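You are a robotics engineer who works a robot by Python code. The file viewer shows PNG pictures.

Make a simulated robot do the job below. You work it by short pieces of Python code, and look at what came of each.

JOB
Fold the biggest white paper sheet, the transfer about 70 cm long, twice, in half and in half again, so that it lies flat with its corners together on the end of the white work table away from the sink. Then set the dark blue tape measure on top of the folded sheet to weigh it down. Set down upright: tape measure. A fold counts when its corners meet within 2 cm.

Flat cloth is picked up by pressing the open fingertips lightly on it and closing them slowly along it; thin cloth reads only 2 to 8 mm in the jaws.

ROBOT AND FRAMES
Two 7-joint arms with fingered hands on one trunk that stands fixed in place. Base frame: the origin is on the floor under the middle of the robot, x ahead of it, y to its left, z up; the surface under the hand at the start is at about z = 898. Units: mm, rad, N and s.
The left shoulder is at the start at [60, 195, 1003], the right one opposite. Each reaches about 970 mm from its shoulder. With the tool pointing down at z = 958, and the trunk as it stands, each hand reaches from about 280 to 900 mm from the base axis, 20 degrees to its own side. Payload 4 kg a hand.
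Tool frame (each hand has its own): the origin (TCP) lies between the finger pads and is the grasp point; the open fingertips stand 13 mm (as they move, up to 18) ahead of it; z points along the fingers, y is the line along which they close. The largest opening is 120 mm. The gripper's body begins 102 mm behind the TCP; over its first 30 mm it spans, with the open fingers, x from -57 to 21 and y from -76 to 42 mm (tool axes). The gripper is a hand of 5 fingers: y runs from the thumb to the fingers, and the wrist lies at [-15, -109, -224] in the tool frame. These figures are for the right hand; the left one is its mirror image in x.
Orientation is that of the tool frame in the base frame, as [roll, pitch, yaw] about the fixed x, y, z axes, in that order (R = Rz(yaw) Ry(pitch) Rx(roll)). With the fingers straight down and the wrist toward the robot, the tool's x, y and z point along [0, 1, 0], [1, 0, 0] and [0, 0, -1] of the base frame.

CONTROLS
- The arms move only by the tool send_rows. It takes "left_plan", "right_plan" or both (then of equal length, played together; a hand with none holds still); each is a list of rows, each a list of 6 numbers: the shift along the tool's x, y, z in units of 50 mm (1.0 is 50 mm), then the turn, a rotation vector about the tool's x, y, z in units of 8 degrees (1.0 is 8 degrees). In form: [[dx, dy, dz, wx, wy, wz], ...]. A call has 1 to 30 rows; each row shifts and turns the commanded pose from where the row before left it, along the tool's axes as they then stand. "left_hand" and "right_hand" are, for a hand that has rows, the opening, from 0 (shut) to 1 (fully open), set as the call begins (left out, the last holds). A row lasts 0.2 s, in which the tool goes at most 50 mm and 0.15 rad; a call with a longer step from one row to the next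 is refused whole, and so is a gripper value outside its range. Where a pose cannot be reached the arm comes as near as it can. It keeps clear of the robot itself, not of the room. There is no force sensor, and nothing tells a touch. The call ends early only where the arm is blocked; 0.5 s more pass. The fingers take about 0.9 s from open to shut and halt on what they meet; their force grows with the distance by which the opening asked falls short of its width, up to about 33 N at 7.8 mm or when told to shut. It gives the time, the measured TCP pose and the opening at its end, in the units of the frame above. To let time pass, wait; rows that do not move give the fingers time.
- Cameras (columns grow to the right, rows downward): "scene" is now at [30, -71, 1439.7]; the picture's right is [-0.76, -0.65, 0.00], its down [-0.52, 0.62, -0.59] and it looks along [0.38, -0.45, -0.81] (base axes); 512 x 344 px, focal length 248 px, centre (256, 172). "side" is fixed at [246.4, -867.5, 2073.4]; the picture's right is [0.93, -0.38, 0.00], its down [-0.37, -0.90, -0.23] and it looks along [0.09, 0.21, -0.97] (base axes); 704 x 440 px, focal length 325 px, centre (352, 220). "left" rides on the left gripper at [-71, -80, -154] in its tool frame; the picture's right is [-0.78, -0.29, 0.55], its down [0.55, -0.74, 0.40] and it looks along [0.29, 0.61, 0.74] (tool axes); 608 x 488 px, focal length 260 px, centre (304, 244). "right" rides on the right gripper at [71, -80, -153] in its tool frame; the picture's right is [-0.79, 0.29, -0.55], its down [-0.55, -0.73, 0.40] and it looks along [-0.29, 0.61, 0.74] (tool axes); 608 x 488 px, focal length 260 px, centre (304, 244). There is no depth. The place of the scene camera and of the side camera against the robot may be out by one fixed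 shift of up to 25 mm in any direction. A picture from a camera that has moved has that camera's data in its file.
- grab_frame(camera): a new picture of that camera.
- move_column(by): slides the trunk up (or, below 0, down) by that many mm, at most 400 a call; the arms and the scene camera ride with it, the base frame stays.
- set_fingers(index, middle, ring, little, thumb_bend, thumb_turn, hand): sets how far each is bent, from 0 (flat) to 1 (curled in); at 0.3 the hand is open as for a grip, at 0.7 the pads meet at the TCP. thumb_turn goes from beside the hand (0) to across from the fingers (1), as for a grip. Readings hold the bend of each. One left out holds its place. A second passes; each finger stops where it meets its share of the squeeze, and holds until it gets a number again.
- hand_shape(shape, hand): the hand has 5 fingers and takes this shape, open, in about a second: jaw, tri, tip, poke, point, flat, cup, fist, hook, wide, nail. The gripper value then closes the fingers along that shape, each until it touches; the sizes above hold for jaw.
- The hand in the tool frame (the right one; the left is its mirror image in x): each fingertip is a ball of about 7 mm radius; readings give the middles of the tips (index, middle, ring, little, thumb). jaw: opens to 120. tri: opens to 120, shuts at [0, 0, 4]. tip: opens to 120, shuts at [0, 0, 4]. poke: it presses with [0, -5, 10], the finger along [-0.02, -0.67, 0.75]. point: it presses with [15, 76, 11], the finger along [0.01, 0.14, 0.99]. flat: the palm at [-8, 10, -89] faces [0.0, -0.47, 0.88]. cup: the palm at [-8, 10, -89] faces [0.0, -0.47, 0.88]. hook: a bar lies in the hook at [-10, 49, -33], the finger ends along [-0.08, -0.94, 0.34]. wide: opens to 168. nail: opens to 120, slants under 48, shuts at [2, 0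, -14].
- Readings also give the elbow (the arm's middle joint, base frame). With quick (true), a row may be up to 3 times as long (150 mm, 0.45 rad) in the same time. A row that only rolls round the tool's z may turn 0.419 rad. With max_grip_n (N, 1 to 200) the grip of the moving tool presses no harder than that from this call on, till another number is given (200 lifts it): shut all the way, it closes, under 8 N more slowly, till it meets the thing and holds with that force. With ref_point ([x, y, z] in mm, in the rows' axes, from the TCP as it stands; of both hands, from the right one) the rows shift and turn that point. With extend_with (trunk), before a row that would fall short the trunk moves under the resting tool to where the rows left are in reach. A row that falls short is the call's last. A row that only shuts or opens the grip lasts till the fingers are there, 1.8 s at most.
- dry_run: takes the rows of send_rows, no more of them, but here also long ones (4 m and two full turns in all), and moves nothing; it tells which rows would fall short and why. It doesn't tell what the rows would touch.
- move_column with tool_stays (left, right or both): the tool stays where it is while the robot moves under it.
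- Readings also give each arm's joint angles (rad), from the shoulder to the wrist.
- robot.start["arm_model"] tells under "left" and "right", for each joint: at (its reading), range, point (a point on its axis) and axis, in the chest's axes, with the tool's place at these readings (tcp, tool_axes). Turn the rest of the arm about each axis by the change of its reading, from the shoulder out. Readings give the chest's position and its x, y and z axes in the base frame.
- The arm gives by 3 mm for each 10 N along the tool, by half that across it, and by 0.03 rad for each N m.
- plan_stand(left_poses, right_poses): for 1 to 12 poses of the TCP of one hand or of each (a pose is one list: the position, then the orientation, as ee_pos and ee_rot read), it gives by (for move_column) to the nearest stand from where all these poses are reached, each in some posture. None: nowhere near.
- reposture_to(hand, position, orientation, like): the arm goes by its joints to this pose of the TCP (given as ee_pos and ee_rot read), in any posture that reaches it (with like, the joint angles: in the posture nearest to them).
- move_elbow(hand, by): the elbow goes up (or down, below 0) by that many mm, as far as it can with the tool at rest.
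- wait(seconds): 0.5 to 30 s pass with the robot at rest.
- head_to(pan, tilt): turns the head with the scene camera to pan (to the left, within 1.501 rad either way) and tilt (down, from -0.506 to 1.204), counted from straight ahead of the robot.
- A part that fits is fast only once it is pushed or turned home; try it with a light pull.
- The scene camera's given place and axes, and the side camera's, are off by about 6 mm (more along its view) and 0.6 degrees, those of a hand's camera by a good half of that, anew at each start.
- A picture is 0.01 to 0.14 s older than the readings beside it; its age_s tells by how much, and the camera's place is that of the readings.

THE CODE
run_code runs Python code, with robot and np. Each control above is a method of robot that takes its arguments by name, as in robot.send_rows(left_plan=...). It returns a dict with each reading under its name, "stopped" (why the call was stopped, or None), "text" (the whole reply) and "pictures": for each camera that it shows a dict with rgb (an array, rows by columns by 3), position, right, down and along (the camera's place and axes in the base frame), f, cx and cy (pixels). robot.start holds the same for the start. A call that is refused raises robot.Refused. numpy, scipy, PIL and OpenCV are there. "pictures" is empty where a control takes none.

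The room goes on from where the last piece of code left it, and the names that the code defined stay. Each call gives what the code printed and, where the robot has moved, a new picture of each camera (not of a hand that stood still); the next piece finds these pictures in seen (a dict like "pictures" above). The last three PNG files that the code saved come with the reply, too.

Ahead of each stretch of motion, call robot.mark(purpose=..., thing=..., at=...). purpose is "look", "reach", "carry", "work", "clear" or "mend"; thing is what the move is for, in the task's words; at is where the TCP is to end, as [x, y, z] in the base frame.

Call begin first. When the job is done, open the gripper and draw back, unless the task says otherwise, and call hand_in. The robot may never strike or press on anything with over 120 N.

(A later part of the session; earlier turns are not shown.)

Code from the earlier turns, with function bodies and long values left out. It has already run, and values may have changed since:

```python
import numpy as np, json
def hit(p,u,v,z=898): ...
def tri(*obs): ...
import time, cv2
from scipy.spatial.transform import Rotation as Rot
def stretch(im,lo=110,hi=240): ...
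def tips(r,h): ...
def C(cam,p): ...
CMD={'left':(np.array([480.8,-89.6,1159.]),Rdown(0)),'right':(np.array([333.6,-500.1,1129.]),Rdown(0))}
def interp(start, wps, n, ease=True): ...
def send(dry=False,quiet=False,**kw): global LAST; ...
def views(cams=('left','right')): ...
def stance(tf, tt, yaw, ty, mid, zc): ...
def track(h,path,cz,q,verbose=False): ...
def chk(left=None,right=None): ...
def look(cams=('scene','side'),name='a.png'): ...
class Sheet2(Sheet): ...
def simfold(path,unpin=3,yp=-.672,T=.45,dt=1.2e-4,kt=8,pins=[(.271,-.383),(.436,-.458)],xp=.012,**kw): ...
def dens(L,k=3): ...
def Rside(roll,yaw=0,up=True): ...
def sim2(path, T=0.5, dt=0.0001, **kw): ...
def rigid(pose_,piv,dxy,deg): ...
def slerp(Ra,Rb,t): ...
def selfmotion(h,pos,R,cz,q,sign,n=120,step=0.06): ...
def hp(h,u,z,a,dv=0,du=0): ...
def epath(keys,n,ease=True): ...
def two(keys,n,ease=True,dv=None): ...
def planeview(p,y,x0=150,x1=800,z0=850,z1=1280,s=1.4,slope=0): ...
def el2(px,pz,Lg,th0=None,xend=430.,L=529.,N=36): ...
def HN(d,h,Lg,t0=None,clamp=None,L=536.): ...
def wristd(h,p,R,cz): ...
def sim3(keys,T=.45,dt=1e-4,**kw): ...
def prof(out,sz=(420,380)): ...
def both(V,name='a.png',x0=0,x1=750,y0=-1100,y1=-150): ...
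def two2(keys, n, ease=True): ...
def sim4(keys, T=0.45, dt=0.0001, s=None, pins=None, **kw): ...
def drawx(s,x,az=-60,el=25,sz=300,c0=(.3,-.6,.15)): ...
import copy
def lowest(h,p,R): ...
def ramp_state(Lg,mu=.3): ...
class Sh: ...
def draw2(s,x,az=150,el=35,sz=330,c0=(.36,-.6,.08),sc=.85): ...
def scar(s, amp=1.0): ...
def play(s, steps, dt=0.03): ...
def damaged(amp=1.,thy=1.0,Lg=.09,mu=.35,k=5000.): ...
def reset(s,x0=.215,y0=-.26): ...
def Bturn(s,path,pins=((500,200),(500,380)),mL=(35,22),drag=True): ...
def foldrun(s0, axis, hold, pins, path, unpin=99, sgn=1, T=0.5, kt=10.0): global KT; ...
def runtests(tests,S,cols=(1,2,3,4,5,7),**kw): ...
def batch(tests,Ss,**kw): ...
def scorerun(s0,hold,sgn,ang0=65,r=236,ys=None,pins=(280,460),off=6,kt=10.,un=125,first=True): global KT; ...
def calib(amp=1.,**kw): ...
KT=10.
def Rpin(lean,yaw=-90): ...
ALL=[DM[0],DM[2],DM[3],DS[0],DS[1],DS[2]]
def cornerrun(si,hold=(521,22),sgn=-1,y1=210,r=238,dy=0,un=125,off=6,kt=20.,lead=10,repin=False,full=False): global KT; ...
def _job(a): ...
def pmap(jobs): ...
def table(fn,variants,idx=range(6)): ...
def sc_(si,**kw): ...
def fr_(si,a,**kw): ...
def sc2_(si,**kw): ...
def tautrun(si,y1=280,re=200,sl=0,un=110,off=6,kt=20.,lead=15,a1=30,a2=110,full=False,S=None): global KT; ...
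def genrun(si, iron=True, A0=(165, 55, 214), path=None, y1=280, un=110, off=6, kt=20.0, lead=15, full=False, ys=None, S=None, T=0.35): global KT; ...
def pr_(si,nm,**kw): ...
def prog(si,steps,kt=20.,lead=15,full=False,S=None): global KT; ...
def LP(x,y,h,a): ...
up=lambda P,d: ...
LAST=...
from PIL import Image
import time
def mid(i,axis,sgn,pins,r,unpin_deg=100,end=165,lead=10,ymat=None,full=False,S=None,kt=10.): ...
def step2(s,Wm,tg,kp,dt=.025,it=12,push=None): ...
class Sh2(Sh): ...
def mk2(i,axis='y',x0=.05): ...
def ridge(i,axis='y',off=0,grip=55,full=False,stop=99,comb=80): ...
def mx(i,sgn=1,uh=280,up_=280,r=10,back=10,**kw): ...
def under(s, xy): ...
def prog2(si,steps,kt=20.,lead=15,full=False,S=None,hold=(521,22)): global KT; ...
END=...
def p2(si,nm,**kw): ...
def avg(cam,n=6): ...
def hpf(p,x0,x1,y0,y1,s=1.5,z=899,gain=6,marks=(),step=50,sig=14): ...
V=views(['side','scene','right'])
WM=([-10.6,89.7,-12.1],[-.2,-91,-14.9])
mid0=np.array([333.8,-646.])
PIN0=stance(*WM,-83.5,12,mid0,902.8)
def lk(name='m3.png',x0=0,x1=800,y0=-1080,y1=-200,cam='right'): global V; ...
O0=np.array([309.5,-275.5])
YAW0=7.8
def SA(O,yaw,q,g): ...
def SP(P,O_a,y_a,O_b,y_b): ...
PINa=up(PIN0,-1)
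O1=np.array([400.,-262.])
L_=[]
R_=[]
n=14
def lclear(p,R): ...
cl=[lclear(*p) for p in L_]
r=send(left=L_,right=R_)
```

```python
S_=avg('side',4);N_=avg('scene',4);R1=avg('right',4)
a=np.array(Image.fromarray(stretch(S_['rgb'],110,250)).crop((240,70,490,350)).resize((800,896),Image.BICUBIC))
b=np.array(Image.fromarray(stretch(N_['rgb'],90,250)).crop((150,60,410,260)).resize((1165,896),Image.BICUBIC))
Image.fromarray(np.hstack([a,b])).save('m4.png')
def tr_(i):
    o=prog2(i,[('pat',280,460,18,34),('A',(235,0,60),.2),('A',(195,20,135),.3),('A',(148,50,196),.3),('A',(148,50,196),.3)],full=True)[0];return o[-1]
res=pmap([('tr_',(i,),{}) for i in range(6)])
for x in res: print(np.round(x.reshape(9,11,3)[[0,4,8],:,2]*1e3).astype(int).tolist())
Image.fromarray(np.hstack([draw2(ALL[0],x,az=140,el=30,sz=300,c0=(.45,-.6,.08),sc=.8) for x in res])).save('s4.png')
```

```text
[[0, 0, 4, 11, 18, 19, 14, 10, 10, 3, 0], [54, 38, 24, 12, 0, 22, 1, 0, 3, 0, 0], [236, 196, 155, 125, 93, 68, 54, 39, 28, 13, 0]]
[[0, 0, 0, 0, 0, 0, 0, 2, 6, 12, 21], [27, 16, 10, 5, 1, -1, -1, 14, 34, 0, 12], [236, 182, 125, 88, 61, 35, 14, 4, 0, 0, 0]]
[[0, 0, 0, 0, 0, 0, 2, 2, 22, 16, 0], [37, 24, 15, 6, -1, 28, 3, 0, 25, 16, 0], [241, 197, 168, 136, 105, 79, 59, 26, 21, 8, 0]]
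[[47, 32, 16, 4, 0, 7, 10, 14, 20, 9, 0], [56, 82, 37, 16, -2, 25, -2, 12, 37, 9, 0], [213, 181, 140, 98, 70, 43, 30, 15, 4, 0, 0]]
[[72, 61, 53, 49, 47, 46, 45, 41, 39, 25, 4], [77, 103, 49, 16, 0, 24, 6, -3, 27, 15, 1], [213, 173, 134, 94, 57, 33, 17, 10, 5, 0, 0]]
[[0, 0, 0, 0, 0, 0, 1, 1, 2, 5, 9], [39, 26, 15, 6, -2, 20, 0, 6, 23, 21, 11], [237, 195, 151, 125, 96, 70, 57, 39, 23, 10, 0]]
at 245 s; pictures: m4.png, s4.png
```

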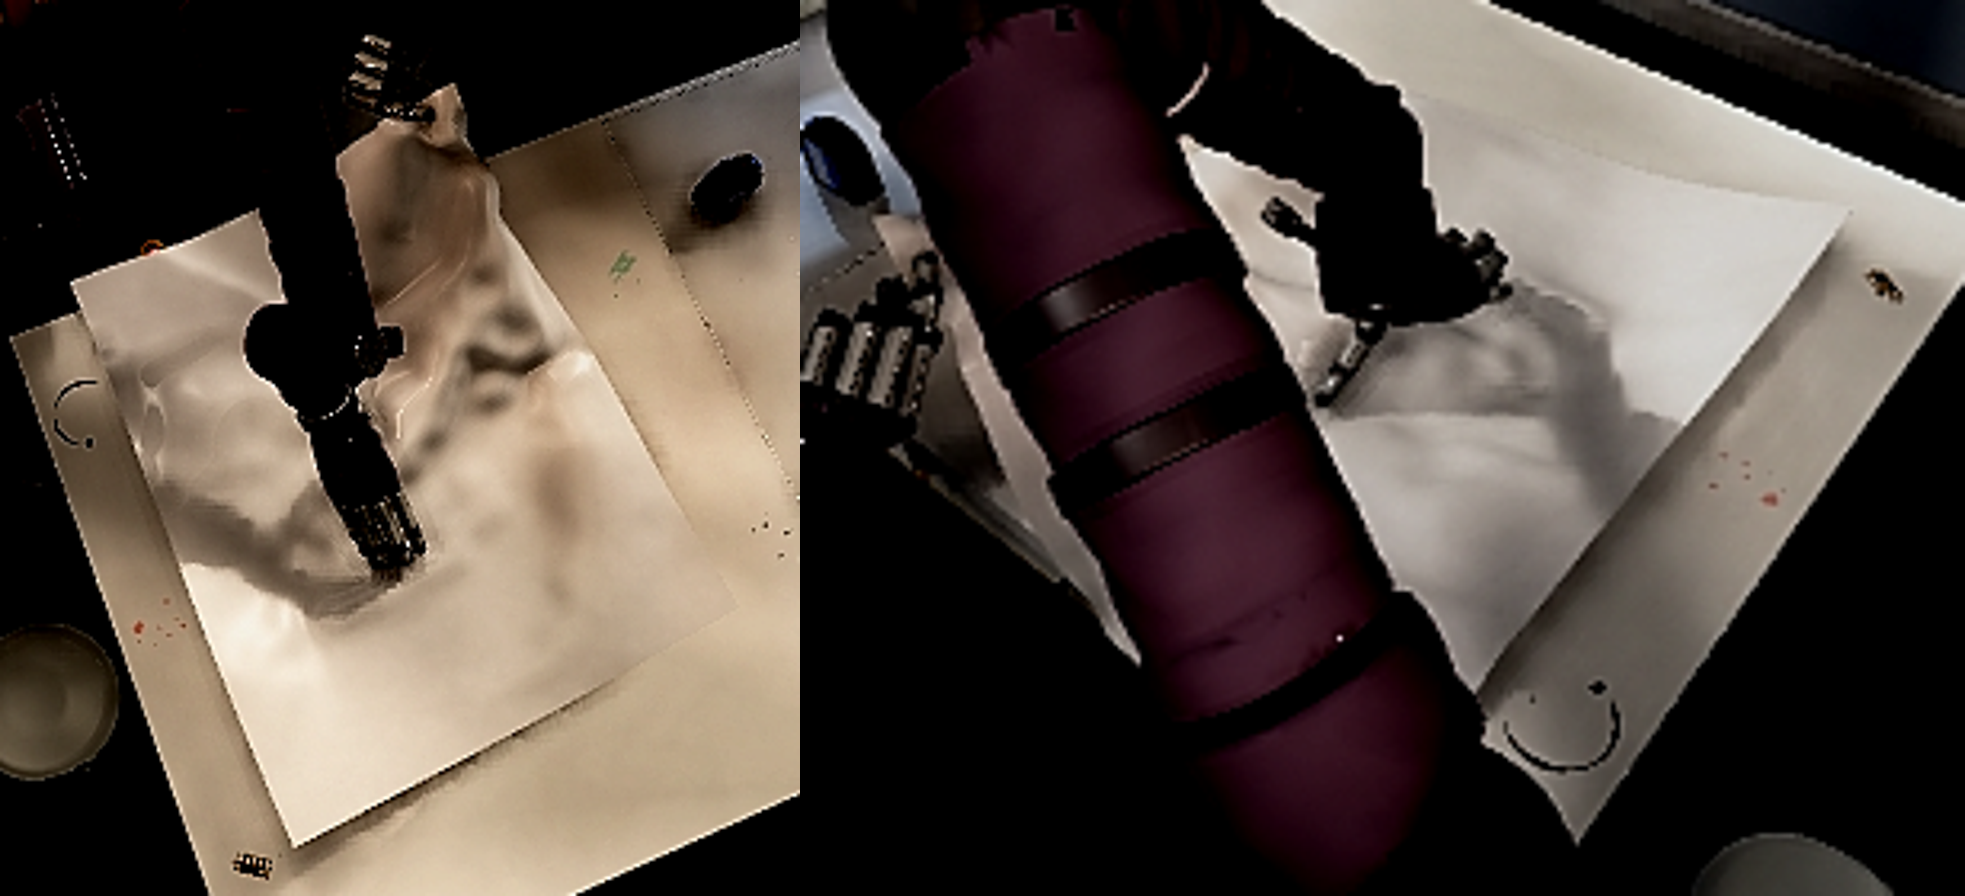

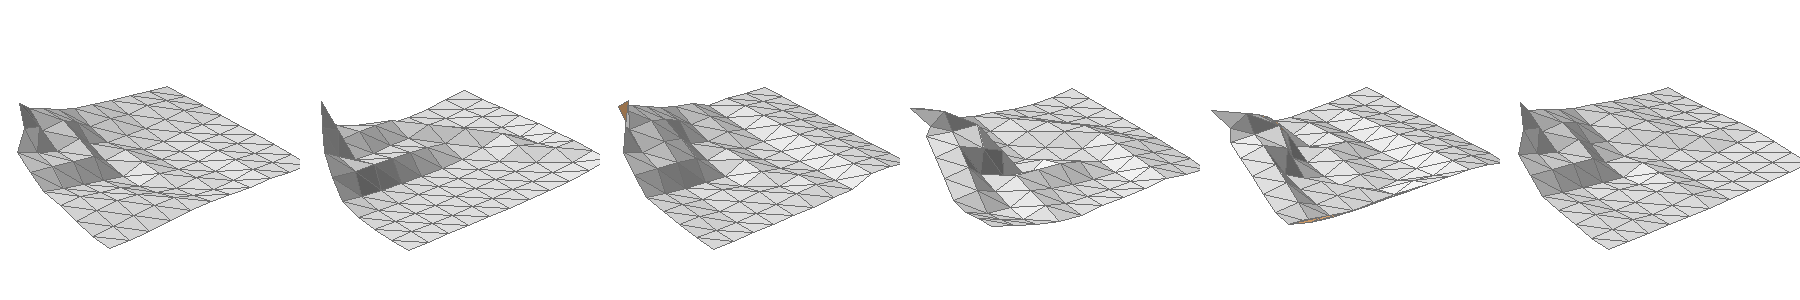

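```python
ps,pn,pr=C('side',S_),C('scene',N_),C('right',R1)
print('C',tri((ps,332.5,334.4),(pn,384.3,106.9)));print('B',tri((ps,262.5,157.8),(pn,302.2,224.7)))
print('C right cam',tri((ps,332.5,334.4),(pr,535,153)))
print('D',hit(ps,240+737/3.2,70+604/3.2,899))
g=R1['rgb'].mean(2);hp_=np.clip(140+7*(g-cv2.GaussianBlur(g,(0,0),18)),0,255).astype(np.uint8)
g2=N_['rgb'].mean(2);m=(g2>95)*1.;h2=np.clip(140+5*(g2-cv2.GaussianBlur(g2*m,(0,0),8)/np.maximum(cv2.GaussianBlur(m,(0,0),8),1e-3)),0,255)*m
Image.fromarray(np.hstack([cv2.resize(hp_,(1096,880),interpolation=cv2.INTER_CUBIC),cv2.resize(h2[60:260,200:400].astype(np.uint8),(880,880),interpolation=cv2.INTER_CUBIC)])).save('m5.png')
```

```text
C (array([ 138.5, -961.8,  957. ]), [array([-0.2,  0.1]), array([-0.2, -0. ])])
B (array([ 118.2, -327.9, 1009.8]), [array([-4.4,  2.9]), array([-6.7, -3.1])])
C right cam (array([ 139.8, -961.1,  962.4]), [array([-0., -0.]), array([-0.1,  0. ])])
D [ 685.1 -917.   899. ]
at 245 s; pictures: m5.png
```

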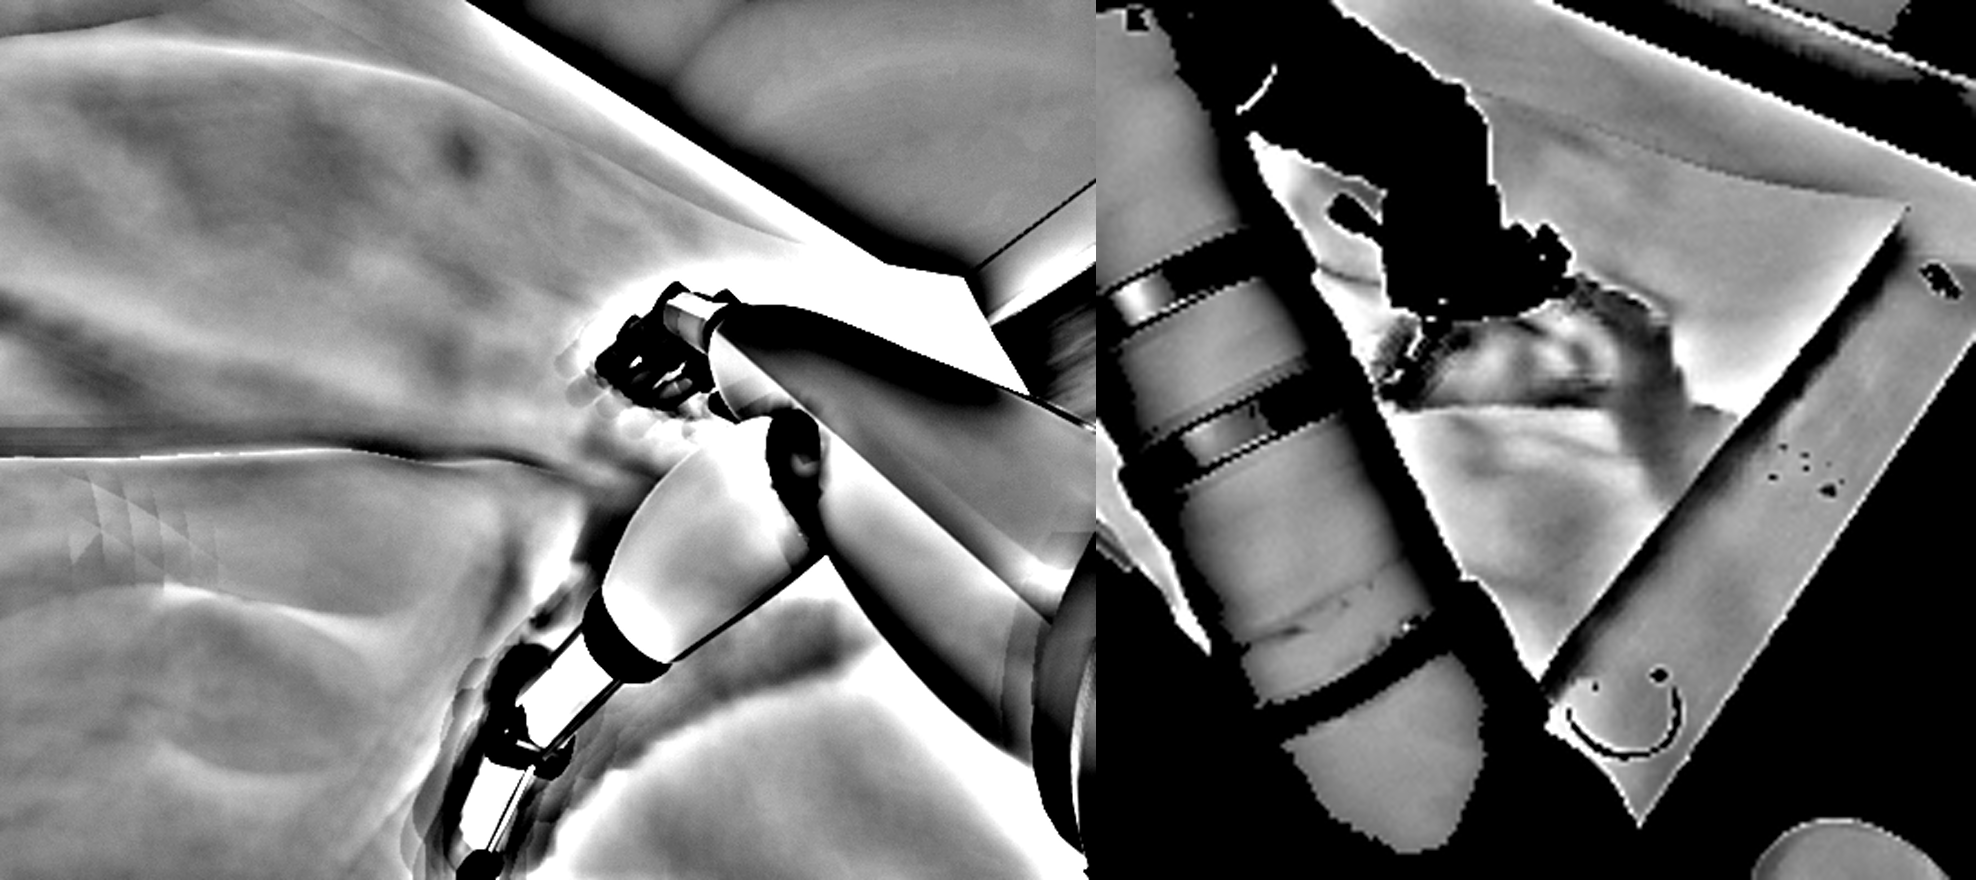

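```python
def light(Lg,thy,k,mu=.35,amp=1.):
    s=Sh(x0=.1,diag=1,Lg=Lg,thy=thy,mu=mu,k=k);s.tab=(-1,-.2);scar(s,amp);play(s,[(.4,{})]);return s
PRE=[('pat',280,460,18,30),('A',(235,0,60),.25),('A',(195,20,135),.35),('A',(148,50,196),.35),('A',(148,50,196),.3)]
def fit_(Lg,thy,k,amp=1.):
    o=prog2(0,PRE,full=True,S=light(Lg,thy,k,amp=amp))[0];X=o[-1].reshape(9,11,3)*1e3-[495-400,2,0]
    return 'C%s D%s B%s mid%s edge%s'%(X[0,10].round().astype(int),X[8,10].round().astype(int),X[0,0].round().astype(int),X[4,:,2].round().astype(int),X[8,:,2].round().astype(int))
G=[(Lg,thy,k) for Lg in (.08,.11,.14,.18) for thy,k in((.4,8000.),(1.,8000.),(1.,40000.))]
t0=time.time()
for g,o in zip(G,pmap([('fit_',g,{}) for g in G])): print(g,o)
print(time.time()-t0)
```

```text
(0.08, 0.4, 8000.0) C[ 122 -963    0] D[ 682 -956    0] B[ 119 -263    0] mid[36 21  9  2  0  7  0  0  0  0  0] edge[238 202 168 133  99  70  50  32  23   9   0]
(0.08, 1.0, 8000.0) C[ 122 -963    0] D[ 682 -954    0] B[ 119 -263    0] mid[34 19  8  1  0  7  0  0  0  0  0] edge[237 202 166 131  97  67  52  35  25  10   0]
(0.08, 1.0, 40000.0) C[ 122 -963    0] D[ 682 -950    0] B[ 118 -263    0] mid[29 16  7  3  0  0  0  0  0  1  6] edge[239 200 160 131 102  73  63  52  37  16   0]
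(0.11, 0.4, 8000.0) C[ 122 -964    0] D[ 681 -959   20] B[ 118 -263    0] mid[33 19  8  2  0  0  0  0  0  0  0] edge[238 204 166 133 107  75  59  45  33  26  20]
(0.11, 1.0, 8000.0) C[ 122 -964    0] D[ 682 -951    0] B[ 118 -264    0] mid[29 15  6  1  0  0  0  0  0  0  0] edge[238 202 164 130 102  67  59  50  36  18   0]
(0.11, 1.0, 40000.0) C[ 119 -961    2] D[ 678 -952    0] B[ 123 -261    0] mid[44 28 14  6  0  4  0  0  0 12 11] edge[237 196 162 128  95  65  58  48  39  21   0]
(0.14, 0.4, 8000.0) C[ 123 -964    0] D[ 680 -959   29] B[ 117 -264    0] mid[33 19  8  2  0  0  0  0  0  0  0] edge[238 203 165 132 107  74  61  48  39  32  29]
(0.14, 1.0, 8000.0) C[ 123 -964    0] D[ 679 -959   34] B[ 117 -264    0] mid[31 17  6  1  0  0  0  0  0  0  0] edge[238 202 164 131 106  72  63  50  42  37  34]
(0.14, 1.0, 40000.0) C[ 118 -961    2] D[ 676 -955   34] B[ 123 -261    3] mid[40 26 13  5  0  3  0  0  2  6 13] edge[237 199 165 130  95  62  63  63  57  46  34]
(0.18, 0.4, 8000.0) C[ 123 -965    0] D[ 679 -959   38] B[ 116 -265    2] mid[31 17  7  2  0  0  0  0  0  0  0] edge[240 203 165 131 106  71  62  51  44  40  38]
(0.18, 1.0, 8000.0) C[ 123 -965    0] D[ 679 -959   42] B[ 116 -265    2] mid[30 17  7  1  0  0  0  0  0  0  0] edge[240 202 165 131 106  70  64  54  47  43  42]
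(0.18, 1.0, 40000.0) C[ 123 -965    0] D[ 678 -959   44] B[ 116 -265    3] mid[31 17  7  2  0  0  0  0  0  0  0] edge[238 201 162 129 106  71  66  55  49  45  44]
7.701312303543091
at 245 s; pictures: none, as the robot has not moved
```

```python
def PAT(xl,yt,lean=12,zc=902.3,yaw=-86.6):
    # thumb at (xl,yt), middle finger 181 further along the line
    a=np.radians(yaw-3.4);return stance(*WM,yaw,lean,np.array([xl,yt])+90.5*np.array([np.cos(a),np.sin(a)]),zc)
def hop(P0,P1,h=45,n=9):
    return interp(P0,[up(P0,h*.7),((P0[0]+P1[0])/2+[0,0,h],slerp(P0[1],P1[1],.5)),up(P1,h*.7),P1],n)
P_=PAT(386,-432);print((P_[0]+np.array(WM)@P_[1].T).round(1),(P_[0]+P_[1]@[6.4,89.5,-12.1]).round(1))
R_=hop(CMD['right'],P_,50,10);print(np.array([p[0] for p in R_]).round(),chk(right=R_))
```

```text
[[ 386.6 -613.   902.3]
 [ 385.4 -432.   902.3]] [ 403.2 -611.7  905.8]
[[ 382. -634.  905.]
 [ 382. -634.  921.]
 [ 382. -629.  930.]
 [ 385. -606.  937.]
 [ 388. -578.  940.]
 [ 391. -551.  937.]
 [ 394. -528.  930.]
 [ 394. -523.  921.]
 [ 394. -523.  905.]
 [ 394. -523.  890.]] every row is in reach
at 245 s; pictures: scene, side
```

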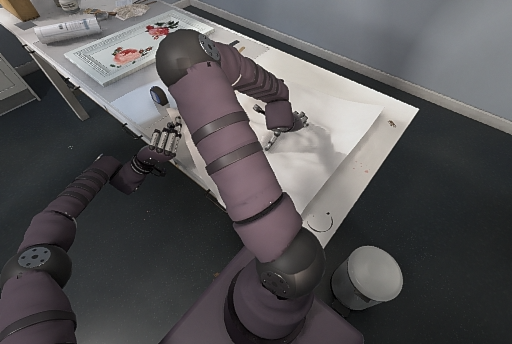

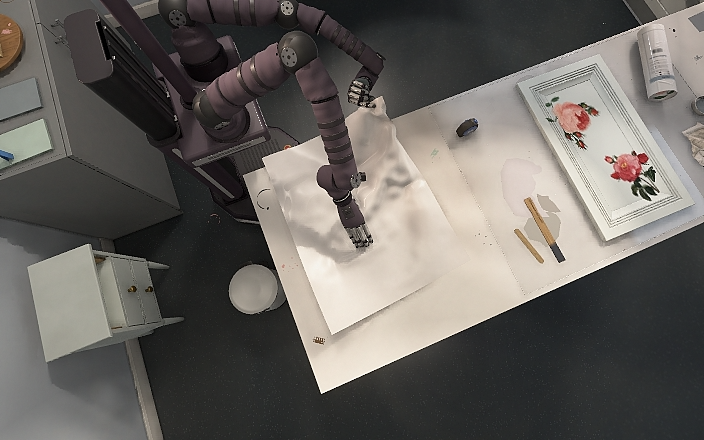

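```python
P_=PAT(379,-432);R_=hop(CMD['right'],P_,55,10)
robot.mark(purpose='work',thing='white paper sheet',at=list(map(float,P_[0])))
r=send(right=R_[:7]);print(np.round(tips(r,'right'),1))
def lk2(name='m3.png'):
    global V;V={c:avg(c,2) for c in('side','scene','right')}
    a=hpf(C('side',V['side']),30,780,-1050,-200,1.0,gain=4,sig=25);h=a.shape[0]
    b=np.array(Image.fromarray(stretch(V['scene']['rgb'],70,250)).crop((170,60,400,260)).resize((int(h/2*230/200),h//2),Image.BICUBIC))
    g=V['right']['rgb'].mean(2);c=np.clip(.6*g+40+3*(g-cv2.GaussianBlur(g,(0,0),18)),0,255).astype(np.uint8);c=np.repeat(cv2.resize(c,(b.shape[1],h-h//2))[:,:,None],3,2)
    d=np.array(Image.fromarray(stretch(V['side']['rgb'],100,250)).crop((250,70,480,350)).resize((int(h*230/280),h),Image.BICUBIC))
    Image.fromarray(np.hstack([a,d,np.vstack([b,c])])).save(name)
lk2()
```

```text
t 247.0 stopped None chest 1166.8
right [ 386.  -524.7  933.2] err [-1.   2.  -0.4] rot [-0.2 -0.   0.1] w 167.9 elbow [244.3, -258.0, 1463.3]
[[ 393.6 -615.2  950.4]
 [ 377.6 -616.2  945.8]
 [ 360.6 -617.7  947.4]
 [ 337.8 -617.1  960.8]
 [ 378.4 -434.2  945.1]]
at 247 s; pictures: scene, right, side, m3.png
```

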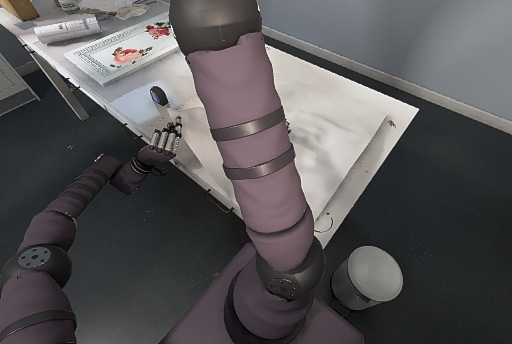

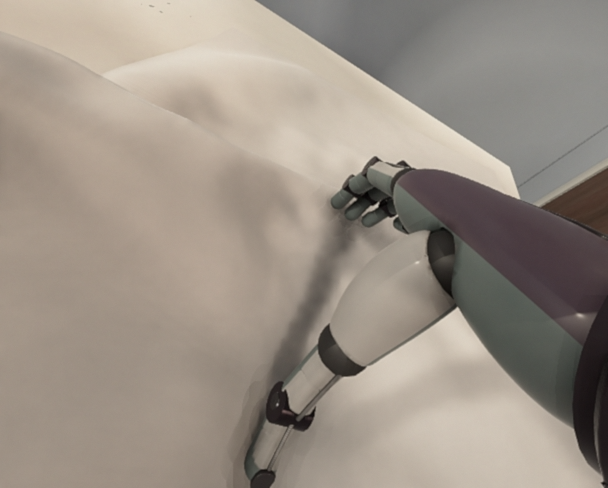

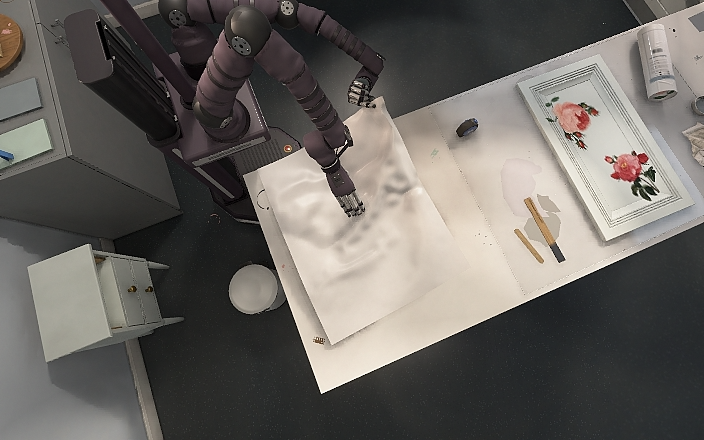

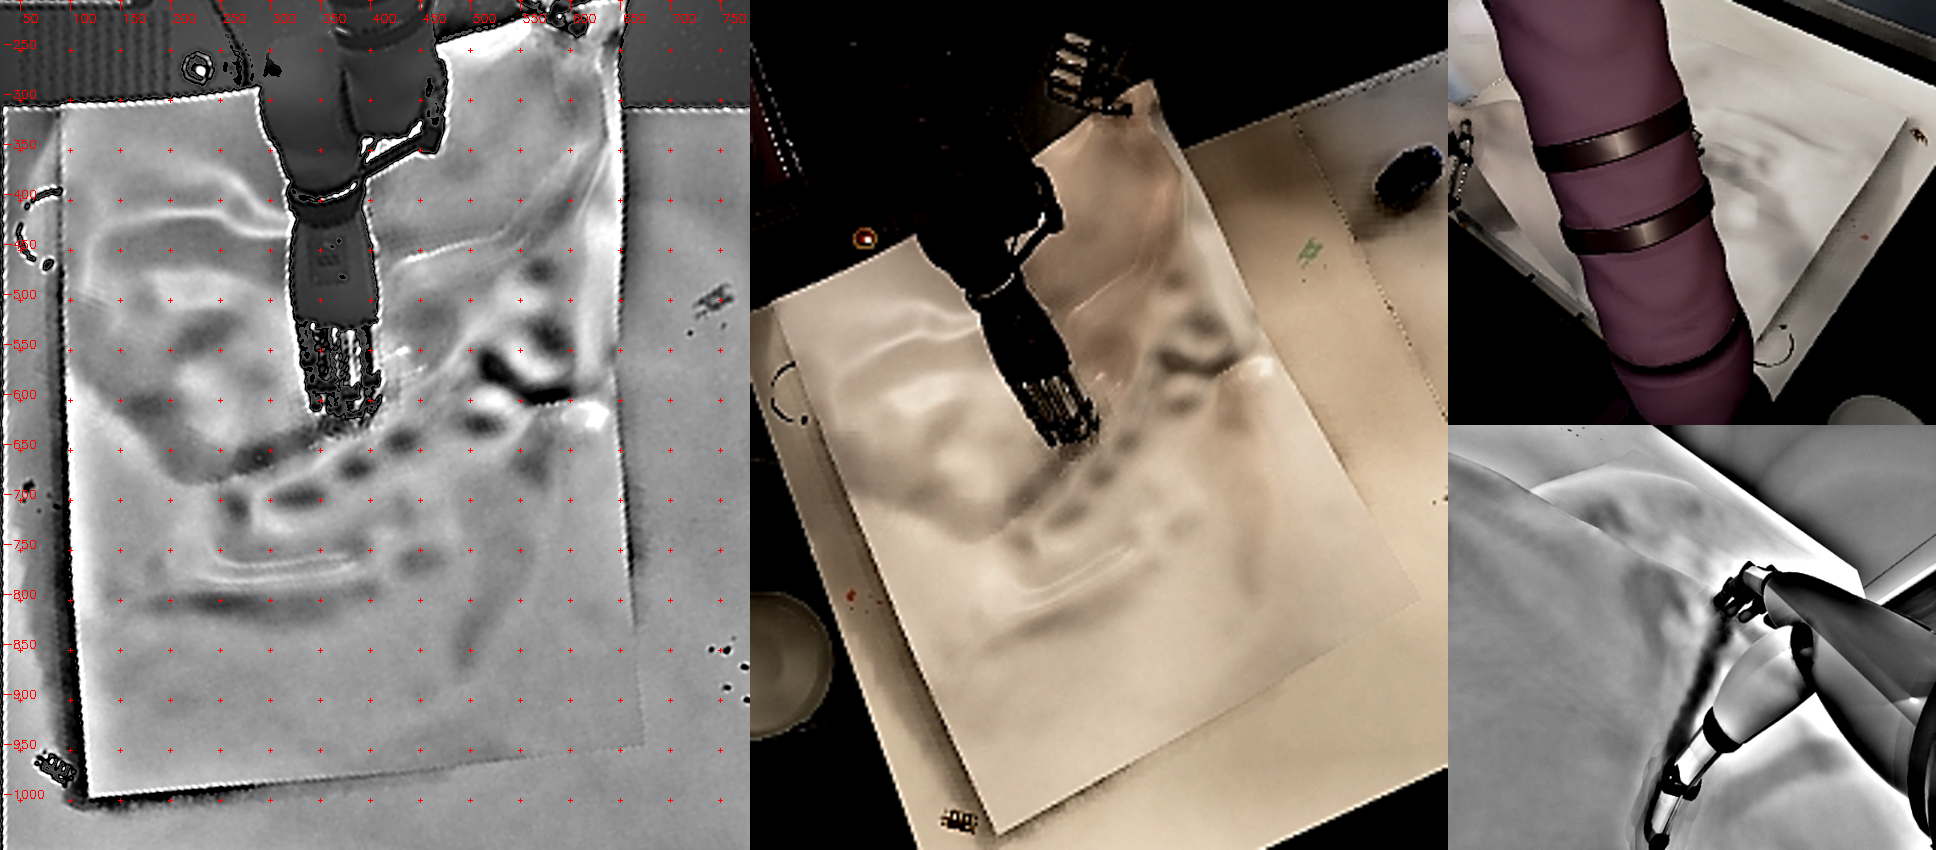

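```python
ps,pn=C('side',V['side']),C('scene',V['scene'])
print('C',tri((ps,250+(997-750)/3.036,70+834/3.036),(pn,170+(1905-1448)/2.125,60+118/2.125)))
Apath=[];Ppath=[]
for k in range(1,15):
    t=k/14;t=.5*t+.5*(3*t*t-2*t**3);th=np.radians(4+49*t);rad=243+(245.6-243)*t-10*np.sin(np.pi*t)
    q=(rad*np.cos(th),-3+53*t**1.6,rad*np.sin(th));u=np.clip((243-q[0])/95,0,1);O=O0+(O1-O0)*u;yw=np.radians(YAW0*(1-u));e1=np.array([np.cos(yw),np.sin(yw)]);e2=np.array([np.sin(yw),-np.cos(yw)])
    Apath.append((np.r_[O+e1*q[0]+e2*(q[1]+22),q[2]],15+53*t));Ppath.append([np.r_[O+e1*(m[0]-280)+e2*m[1],0] for m in((260,280),(250,462))])
def inst(Lg,thy,k,mu,src,amp,damp=3.):
    s=Sh(x0=0,y0=0,diag=1,Lg=Lg,thy=thy,mu=mu,k=k,damp=damp)
    if src<0: scar(s,amp)
    else: s.th0=ALL[src].th0*amp
    s.tab=(-9,9);play(s,[(.45,{})]);s=reset(s,x0=-.28,y0=0);s.x=Rot.from_euler('z',YAW0,degrees=True).apply(s.x)+np.r_[O0/1e3,0];s.tab=(.033,-.308);return s
HOLD=(523,20)
def realseq(par,full=False):
    global KT;KT=20.;s=inst(*par);st=[]
    st.append((.3,{'a':((260,280),np.r_[O0+[-20*.991+280*.136,-20*.136-280*.991],0]),'b':((250,462),np.r_[O0+[-30*.991+462*.136,-30*.136-462*.991],0]),'h':(HOLD,(551,-266,18),15,(0,-1,0),15)}))
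    for (p,g),(pa,pb) in list(zip(Apath,Ppath))[1::2]: st.append((.36,{'a':((260,280),pa),'b':((250,462),pb),'h':(HOLD,p,g,(0,-1,0))}))
    st.append((.2,st[-1][1]));st.append((.7,{'h':st[-1][1]['h']}));o=play(s,st);X1,X2=(x.reshape(9,11,3)*1e3 for x in o[-2:])
    ob=np.r_[X1[0,10]-[139,-961,60],X1[8,10]-[685,-917,0],X1[0,0,:2]-[125,-262],X2[0,10]-[123,-994,28],X2[8,10]-[673,-945,0],X2[0,0,:2]-[90,-300]]
    return (s,o) if full else ob
rs=np.random.RandomState(0)
PARS=[(round(np.exp(rs.uniform(np.log(.06),np.log(.18))),3),round(rs.uniform(.3,2.),2),int(np.exp(rs.uniform(np.log(4000),np.log(60000)))),round(rs.uniform(.15,.9),2),int(rs.choice([-1,0,2,3,5])),round(rs.uniform(.3,1.3),2)) for _ in range(60)]
t0=time.time();OB=pmap([('realseq',(p,),{}) for p in PARS]);print(time.time()-t0)
for q in np.argsort([np.linalg.norm(o) for o in OB])[:10]: print(PARS[q],round(np.linalg.norm(OB[q])),OB[q].round().astype(int).tolist())
```

```text
C (array([ 121.2, -994.9,  900.5]), [array([ 0.7, -0.5]), array([0.8, 0.2])])
177.80776453018188
(np.float64(0.061), 0.91, 28879, 0.28, 2, 0.79) 64 [-10, -4, -45, 2, -19, 0, 17, -7, 14, 7, -4, 20, 14, 0, 18, 5]
(np.float64(0.123), 0.59, 10550, 0.71, 3, 0.66) 65 [-14, -3, -39, -2, -29, 0, 2, -5, 12, 15, -19, 20, 7, 0, 10, 17]
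(np.float64(0.107), 1.27, 49050, 0.2, 0, 0.95) 67 [-8, -4, -52, 4, -21, 5, 0, -8, -5, -6, -28, 4, -14, 0, 4, -2]
(np.float64(0.111), 1.76, 28650, 0.35, 5, 0.89) 67 [-15, -2, -53, -3, -27, 0, 1, -3, -5, -4, -23, 3, -13, 0, -1, 1]
(np.float64(0.077), 0.47, 41311, 0.88, 2, 1.09) 71 [-4, -4, -31, 7, -16, 0, -7, -11, 15, 21, -28, 23, 15, 0, 27, 25]
(np.float64(0.074), 0.93, 36950, 0.22, 2, 0.97) 71 [-6, 6, -60, 8, -10, 0, -6, -8, 6, -4, -28, 14, -3, 0, 6, 0]
(np.float64(0.085), 0.68, 5864, 0.22, 3, 1.19) 73 [-16, -3, -55, -2, -28, 0, 5, -3, 8, 4, -28, 16, 6, 0, -3, 7]
(np.float64(0.091), 0.61, 33842, 0.19, 3, 1.08) 74 [-13, 2, -60, 1, -22, 0, 10, -5, 4, 7, -28, 12, 5, 0, 4, 8]
(np.float64(0.112), 1.05, 58140, 0.23, 5, 0.46) 75 [-14, -2, -46, -1, -31, 24, 1, -3, -8, -15, -28, 0, -18, 0, -17, -10]
(np.float64(0.094), 0.91, 11800, 0.38, 5, 0.53) 75 [-16, -2, -60, -2, -29, 0, 2, -5, 1, -1, -28, 10, -6, 0, -1, 2]
at 247 s; pictures: none, as the robot has not moved
```

```python
def Aarc(xl,yn=-262,upto=99,n=24):
    Q=[((90,25,228),83),((0,10,236),105),((-80,0,222),125),((-160,0,170),148),((-215,0,95),162),((-240,0,25),168)][:upto]
    return interp(CMD['left'],[SA(np.array([xl,yn]),0,q,g) for q,g in Q],n,ease=False)
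for xl in (400,430,460,490):
    P=Aarc(xl);print(xl,chk(left=P)[:330])
print(LAST['left_joint angles'])
q0=LAST['left_joint angles']
for xl in (400,460): print(track('left',Aarc(xl),1166,q0,True))
```

```text
400 left hand would fall short: row 20, 21, 22, 23, 24 (row 20: the arm would meet the robot's body; short by 9.0 mm and 0.017 rad; the last pose is in reach with the trunk moved by -150.0 mm; with extend_with the robot looks for a place from which the rows are in reach)
430 left hand would fall short: row 23, 24 (row 23: the arm would meet the robot's body; short by 25.0 mm and 0.035 rad; the last pose is in reach with the trunk moved by -150.0 mm; with extend_with the robot looks for a place from which the rows are in reach)
460 every row is in reach
490 every row is in reach
[-0.129, 1.714, 0.728, 0.705, 1.066, 1.613, 2.655]
   [ 526.6 -318.7 1106.5] e0.1 [-0.1, 1.65, 0.72, 0.81, 1.03, 1.6, 2.57] elbow [ 404.8  119.1 1134.7] wrist [ 600.5 -126.1  966.9]
   [ 472.4 -299.7 1126.7] e0.0 [-0.03, 1.5, 0.75, 1.09, 0.88, 1.52, 2.34] elbow [ 412.2  158.4 1177.7] wrist [ 578.  -107.7 1008.2]
   [ 415.6 -290.5 1131.4] e0.0 [-0.02, 1.37, 0.74, 1.31, 0.78, 1.41, 2.13] elbow [ 410.   178.5 1218.7] wrist [ 546.8  -99.  1041. ]
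   [ 359.4 -281.9 1127.5] e0.0 [-0.04, 1.23, 0.71, 1.51, 0.72, 1.29, 1.92] elbow [ 400.4  189.3 1263.9] wrist [ 508.7  -90.8 1070.6]
   [ 306.4 -278.1 1112.4] e0.0 [-0.1, 1.11, 0.66, 1.68, 0.7, 1.14, 1.72] elbow [ 385.2  187.5 1306.3] wrist [ 465.1  -87.2 1092.3]
   [ 258.6 -278.1 1081. ] e0.0 [-0.18, 1.03, 0.6, 1.83, 0.7, 0.95, 1.51] elbow [ 369.1  173.7 1338. ] wrist [ 417.6  -87.2 1098.9]
   [ 212.5 -278.1 1032.7] e0.0 [-0.27, 1.02, 0.54, 1.96, 0.76, 0.73, 1.28] elbow [ 359.8  150.3 1349.6] wrist [ 364.2  -87.1 1083.1]
   [ 176.6 -278.1  967.6] e0.0 [-0.33, 1.11, 0.48, 2.02, 0.86, 0.52, 1.0] elbow [ 366.7  120.3 1327.2] wrist [ 318.3  -86.9 1041.3]
(np.float64(0.1), np.float64(0.41), np.float64(0.11))
   [ 545.9 -318.7 1106.5] e0.1 [-0.13, 1.69, 0.73, 0.68, 1.02, 1.64, 2.64] elbow [ 400.4  105.  1125.3] wrist [ 619.8 -126.   967. ]
   [ 542.3 -299.7 1126.7] e0.1 [-0.1, 1.64, 0.85, 0.67, 0.77, 1.66, 2.57] elbow [ 404.9  117.1 1141.9] wrist [ 647.8 -107.7 1008.3]
   [ 478.4 -290.5 1131.4] e0.0 [-0.03, 1.47, 0.82, 1.03, 0.67, 1.53, 2.3] elbow [ 412.   160.2 1187.6] wrist [ 609.5  -99.  1041. ]
   [ 419.4 -281.9 1127.5] e0.0 [-0.03, 1.32, 0.75, 1.29, 0.62, 1.4, 2.05] elbow [ 406.9  181.6 1236.7] wrist [ 568.7  -90.8 1070.6]
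   [ 366.4 -278.1 1112.4] e0.0 [-0.07, 1.18, 0.69, 1.49, 0.59, 1.25, 1.83] elbow [ 394.6  186.7 1282.1] wrist [ 525.1  -87.1 1092.3]
   [ 318.6 -278.1 1081. ] e0.0 [-0.14, 1.09, 0.62, 1.66, 0.58, 1.06, 1.62] elbow [ 379.8  178.6 1317.7] wrist [ 477.6  -87.2 1098.9]
   [ 272.5 -278.1 1032.7] e0.0 [-0.22, 1.05, 0.54, 1.82, 0.61, 0.84, 1.39] elbow [ 369.6  160.8 1335.1] wrist [ 424.2  -87.1 1083.1]
   [ 236.6 -278.1  967.6] e0.0 [-0.29, 1.11, 0.47, 1.9, 0.68, 0.63, 1.15] elbow [ 372.5  134.4 1321.8] wrist [ 378.3  -86.9 1041.3]
(np.float64(0.1), np.float64(0.34), np.float64(0.13))
at 247 s; pictures: scene, side
```

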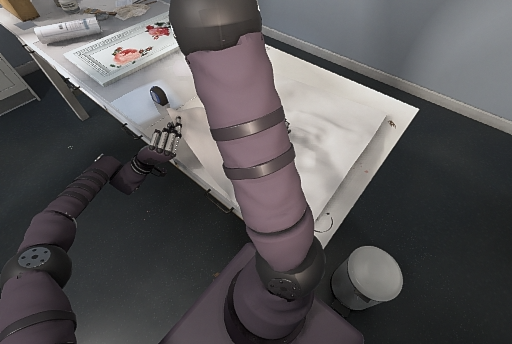

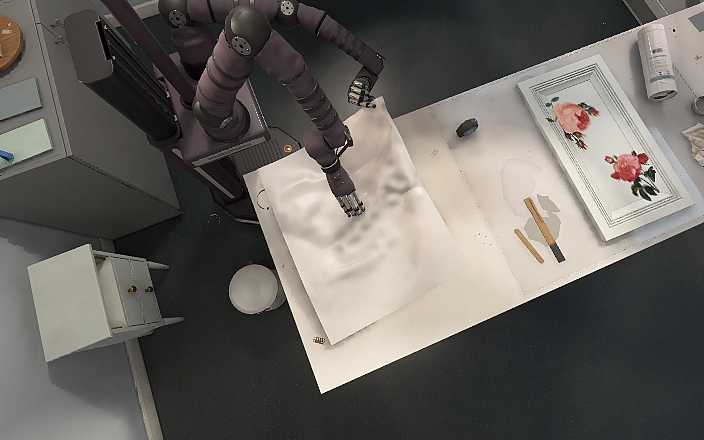

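```python
top=np.argsort([np.linalg.norm(o) for o in OB])[:10]
def ens_(q): s,o=realseq(PARS[q],True);return s.__dict__|{'I':None}
E_=pmap([('ens_',(int(q),),{}) for q in top[[0,1,2,3,5,6,8,9]]]);ENS=[]
for d in E_:
    s=Sh();I_=s.I;s.__dict__.update(d);s.I=I_;ENS.append(s)
def prog3(si,steps,kt=20.,lead=15,full=False,E=None,start=((548,-334,196),68)):
    global KT;KT=kt;s=copy.deepcopy((E or ENS)[si]);P={};outs=[];g=start[1];n=0;log=[];hold=HOLD
    def frame():
        pa,pb=(s.bary(np.array([.07,y]))@s.x*1e3 for y in (.21,.63));e2=(pb-pa)*[1,1,0];e2/=np.linalg.norm(e2);e1=np.array([-e2[1],e2[0],0]);return (pa+pb)/2*[1,1,0]+e1*208-e2*398,e1,e2
    F=frame();cur=(hold,np.array(start[0],float),g,(0,-1,0))
    for st in steps:
        if st[0]=='A':
            q=st[1];g1=min(np.degrees(np.arctan2(q[2],q[0]))+lead,165);cur=(hold,F[0]+F[1]*q[0]+F[2]*q[1]+[0,0,q[2]],g1,(0,-1,0));o=play(s,[(st[2] if len(st)>2 else .35,{**P,'h':cur+(g,)})]);g=g1
        elif st[0]=='pat':
            if P: play(s,[(.3,{'h':cur+(g,)})])
            F=frame();P={};H={};zz=[]
            for y,b in zip(st[1:3],st[3:5] if len(st)>3 else (14,14)):
                xy=(F[0]+F[2]*(y-22)-F[1]*b)[:2];m,z=under(s,xy)
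                if m is None: continue
                n+=1;P['pin%d'%n]=(m,);H['q%d'%n]=(m,np.r_[xy,0]);zz.append((int(m[0]),int(z)))
            log.append(zz);o=play(s,[(.24,{**H,'h':cur+(g,)}),(.09,{**P,'h':cur+(g,)})])
        else: P={};continue
        outs.append(o[-1])
    X=s.x.reshape(9,11,3)*1e3;d=np.linalg.norm((X-X[::-1])[...,:2],axis=2)
    return (outs,d.mean(),log) if full else int(d.mean())
A1=('A',(148,50,196),.25);FP=('pat',280,460,18,33)
P3={'direct':[FP]+END,
 'pats':[('pat',170,350),A1,('pat',260,440),A1,('pat',380,560),A1,('pat',500,680),A1,FP]+END,
 'near':[('pat',170,350,18,33)]+END,
 'far':[('pat',380,560,18,33)]+END}
def p3(si,nm,**kw): return prog3(si,P3[nm],**kw)
t0=time.time();table('p3',[dict(nm=n) for n in P3],range(8))
```

```text
{'nm': 'direct'} [248, 249, 304, 166, 295, 160, 153, 161]
{'nm': 'pats'} [1, 2, 3, 8, 0, 0, 4, 1]
{'nm': 'near'} [31, 2, 58, 116, 95, 66, 113, 0]
{'nm': 'far'} [304, 113, 87, 8, 0, 308, 64, 0]
117
at 247 s; pictures: none, as the robot has not moved
```

```python
P3.update({'pats3':[('pat',170,350),A1,('pat',310,490),A1,('pat',450,630),A1,FP]+END,
 'pats2':[('pat',170,350),A1,('pat',420,600),A1,FP]+END,
 'pats4off':[('pat',170,350,30,30),A1,('pat',260,440,30,30),A1,('pat',380,560,30,30),A1,('pat',500,680,30,30),A1,FP]+END})
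t0=time.time();table('p3',[dict(nm=n) for n in ('pats3','pats2','pats4off')],range(8))
res=pmap([('p3',(i,),dict(nm='pats',full=True)) for i in (0,2,3,5)])
for o,d,lg in res:
    print(lg)
    for q in (1,3,5,7,8):
        X=o[q].reshape(9,11,3)*1e3;print('   ',q,'B',X[0,0].round().astype(int),'C',X[0,10].round().astype(int),'D',X[8,10].round().astype(int),'A',X[8,0].round().astype(int),'mid z',X[4,:,2].round().astype(int))
Image.fromarray(np.vstack([np.hstack([draw2(ALL[0],o[q],az=140,el=30,sz=235,c0=(.35,-.6,.08),sc=.8) for q in (1,3,5,7,8,9,11,12)]) for o,d,_ in res])).save('s5.png')
```

```text
{'nm': 'pats3'} [0, 2, 49, 6, 50, 0, 3, 0]
{'nm': 'pats2'} [49, 3, 42, 8, 0, 0, 4, 0]
{'nm': 'pats4off'} [1, 2, 3, 6, 0, 0, 4, 1]
126
[[(265, 33), (270, 26)], [(264, 4), (264, 2)], [(264, 0), (264, 2)], [(264, 7), (264, 4)], [(260, 0), (245, 0)]]
    1 B [ 100 -283  -22] C [ 112 -978    0] D [ 668 -926    5] A [ 517 -335  238] mid z [10  4  1 -2 -3  0  4 24  8 25  2]
    3 B [  64 -317  -23] C [  127 -1010     1] D [ 681 -931    0] A [ 483 -345  238] mid z [53 37 21  6 -2 -2 -2 11  3 20  3]
    5 B [  40 -348  -26] C [  135 -1035     1] D [ 684 -926    0] A [ 451 -350  238] mid z [68 47 27  8 -1 -1 -1 12  1 17  0]
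    7 B [  -2 -385  -36] C [  141 -1066     0] D [ 677 -910    0] A [ 414 -366  237] mid z [52 37 22  8  0  0 -1  0  0  0  0]
    8 B [ -28 -429  -43] C [  150 -1100     0] D [ 683 -930    0] A [ 427 -352  236] mid z [68 50 33 15  0  0 -1  1  5  7 11]
[[(263, 17), (270, 36)], [(265, 13), (264, 1)], [(264, 1), (264, 8)], [(264, 0), (263, 4)], [(262, 12), (246, 0)]]
    1 B [ 103 -285   -9] C [  87 -984    0] D [ 635 -991   91] A [ 513 -355  238] mid z [ 9  4  1 -1 -3  0  3 21 20 13 14]
    3 B [  44 -332    0] C [   94 -1031     0] D [ 646 -987   70] A [ 473 -379  238] mid z [24 14  8  3 -1 -1 -1  4 15 10 12]
    5 B [   5 -380  -15] C [   91 -1074     0] D [  636 -1003    78] A [ 434 -404  238] mid z [29 18 11  6  1  0 -1  0  0  1  3]
    7 B [ -36 -431  -16] C [   88 -1119     0] D [  628 -1018    77] A [ 397 -433  237] mid z [32 20 13  7  2  0 -1  0  0  0  0]
    8 B [ -71 -480    2] C [   83 -1163    10] D [  623 -1033    72] A [ 420 -405  223] mid z [53 39 26 13  1  0 -2  5 13 21 29]
[[(264, 16), (266, 18)], [(264, 5), (264, 2)], [(264, 0), (264, 8)], [(264, 0), (263, 7)], [(261, 2), (245, 0)]]
    1 B [ 109 -291   -8] C [ 101 -989    1] D [ 658 -960   21] A [ 528 -322  225] mid z [67 33  0 -2 -2  0  5 10 25 18 20]
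    3 B [  52 -339    1] C [  122 -1034     6] D [ 673 -945    2] A [ 481 -332  226] mid z [72 37  2 -1 -3 -2  0  7 20 14 17]
    5 B [   7 -383  -21] C [  142 -1067     0] D [ 682 -929   11] A [ 431 -336  228] mid z [55 27  1  0 -1 -1 -1  0  0  3  5]
    7 B [ -33 -430  -22] C [  170 -1097     0] D [ 693 -902    0] A [ 386 -341  229] mid z [50 25  1  0 -1 -1  0  0  0  0  0]
    8 B [ -67 -471   -9] C [  190 -1121     0] D [ 706 -904    0] A [ 405 -350  230] mid z [58 35 13  6  0  0  0  0  1  2  3]
[[(264, 34), (267, 10)], [(264, 4), (264, 4)], [(265, 2), (264, 4)], [(266, 2), (265, 2)], [(263, 6), (247, 8)]]
    1 B [  86 -287   16] C [ 118 -986    0] D [ 675 -929    0] A [ 512 -305  227] mid z [50 25  0 -1 -2  0  7 13 22 32  4]
    3 B [  29 -326   19] C [  143 -1015     0] D [ 691 -902    0] A [ 463 -299  228] mid z [67 35  2 -1 -3 -1  0  7 15 24  0]
    5 B [ -21 -367   11] C [  166 -1039     0] D [ 696 -866    0] A [ 410 -296  230] mid z [55 28  1  0 -1 -1  0  0  0  1  7]
    7 B [ -67 -416    8] C [  190 -1062     0] D [ 702 -854   60] A [ 359 -296  230] mid z [56 29  2  0 -1  0  0  0  0  0  0]
    8 B [ -99 -454   16] C [  210 -1079     0] D [ 710 -827    0] A [ 376 -302  231] mid z [95 57 22 10 -1  0  0  0  0  0  0]
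at 247 s; pictures: s5.png
```

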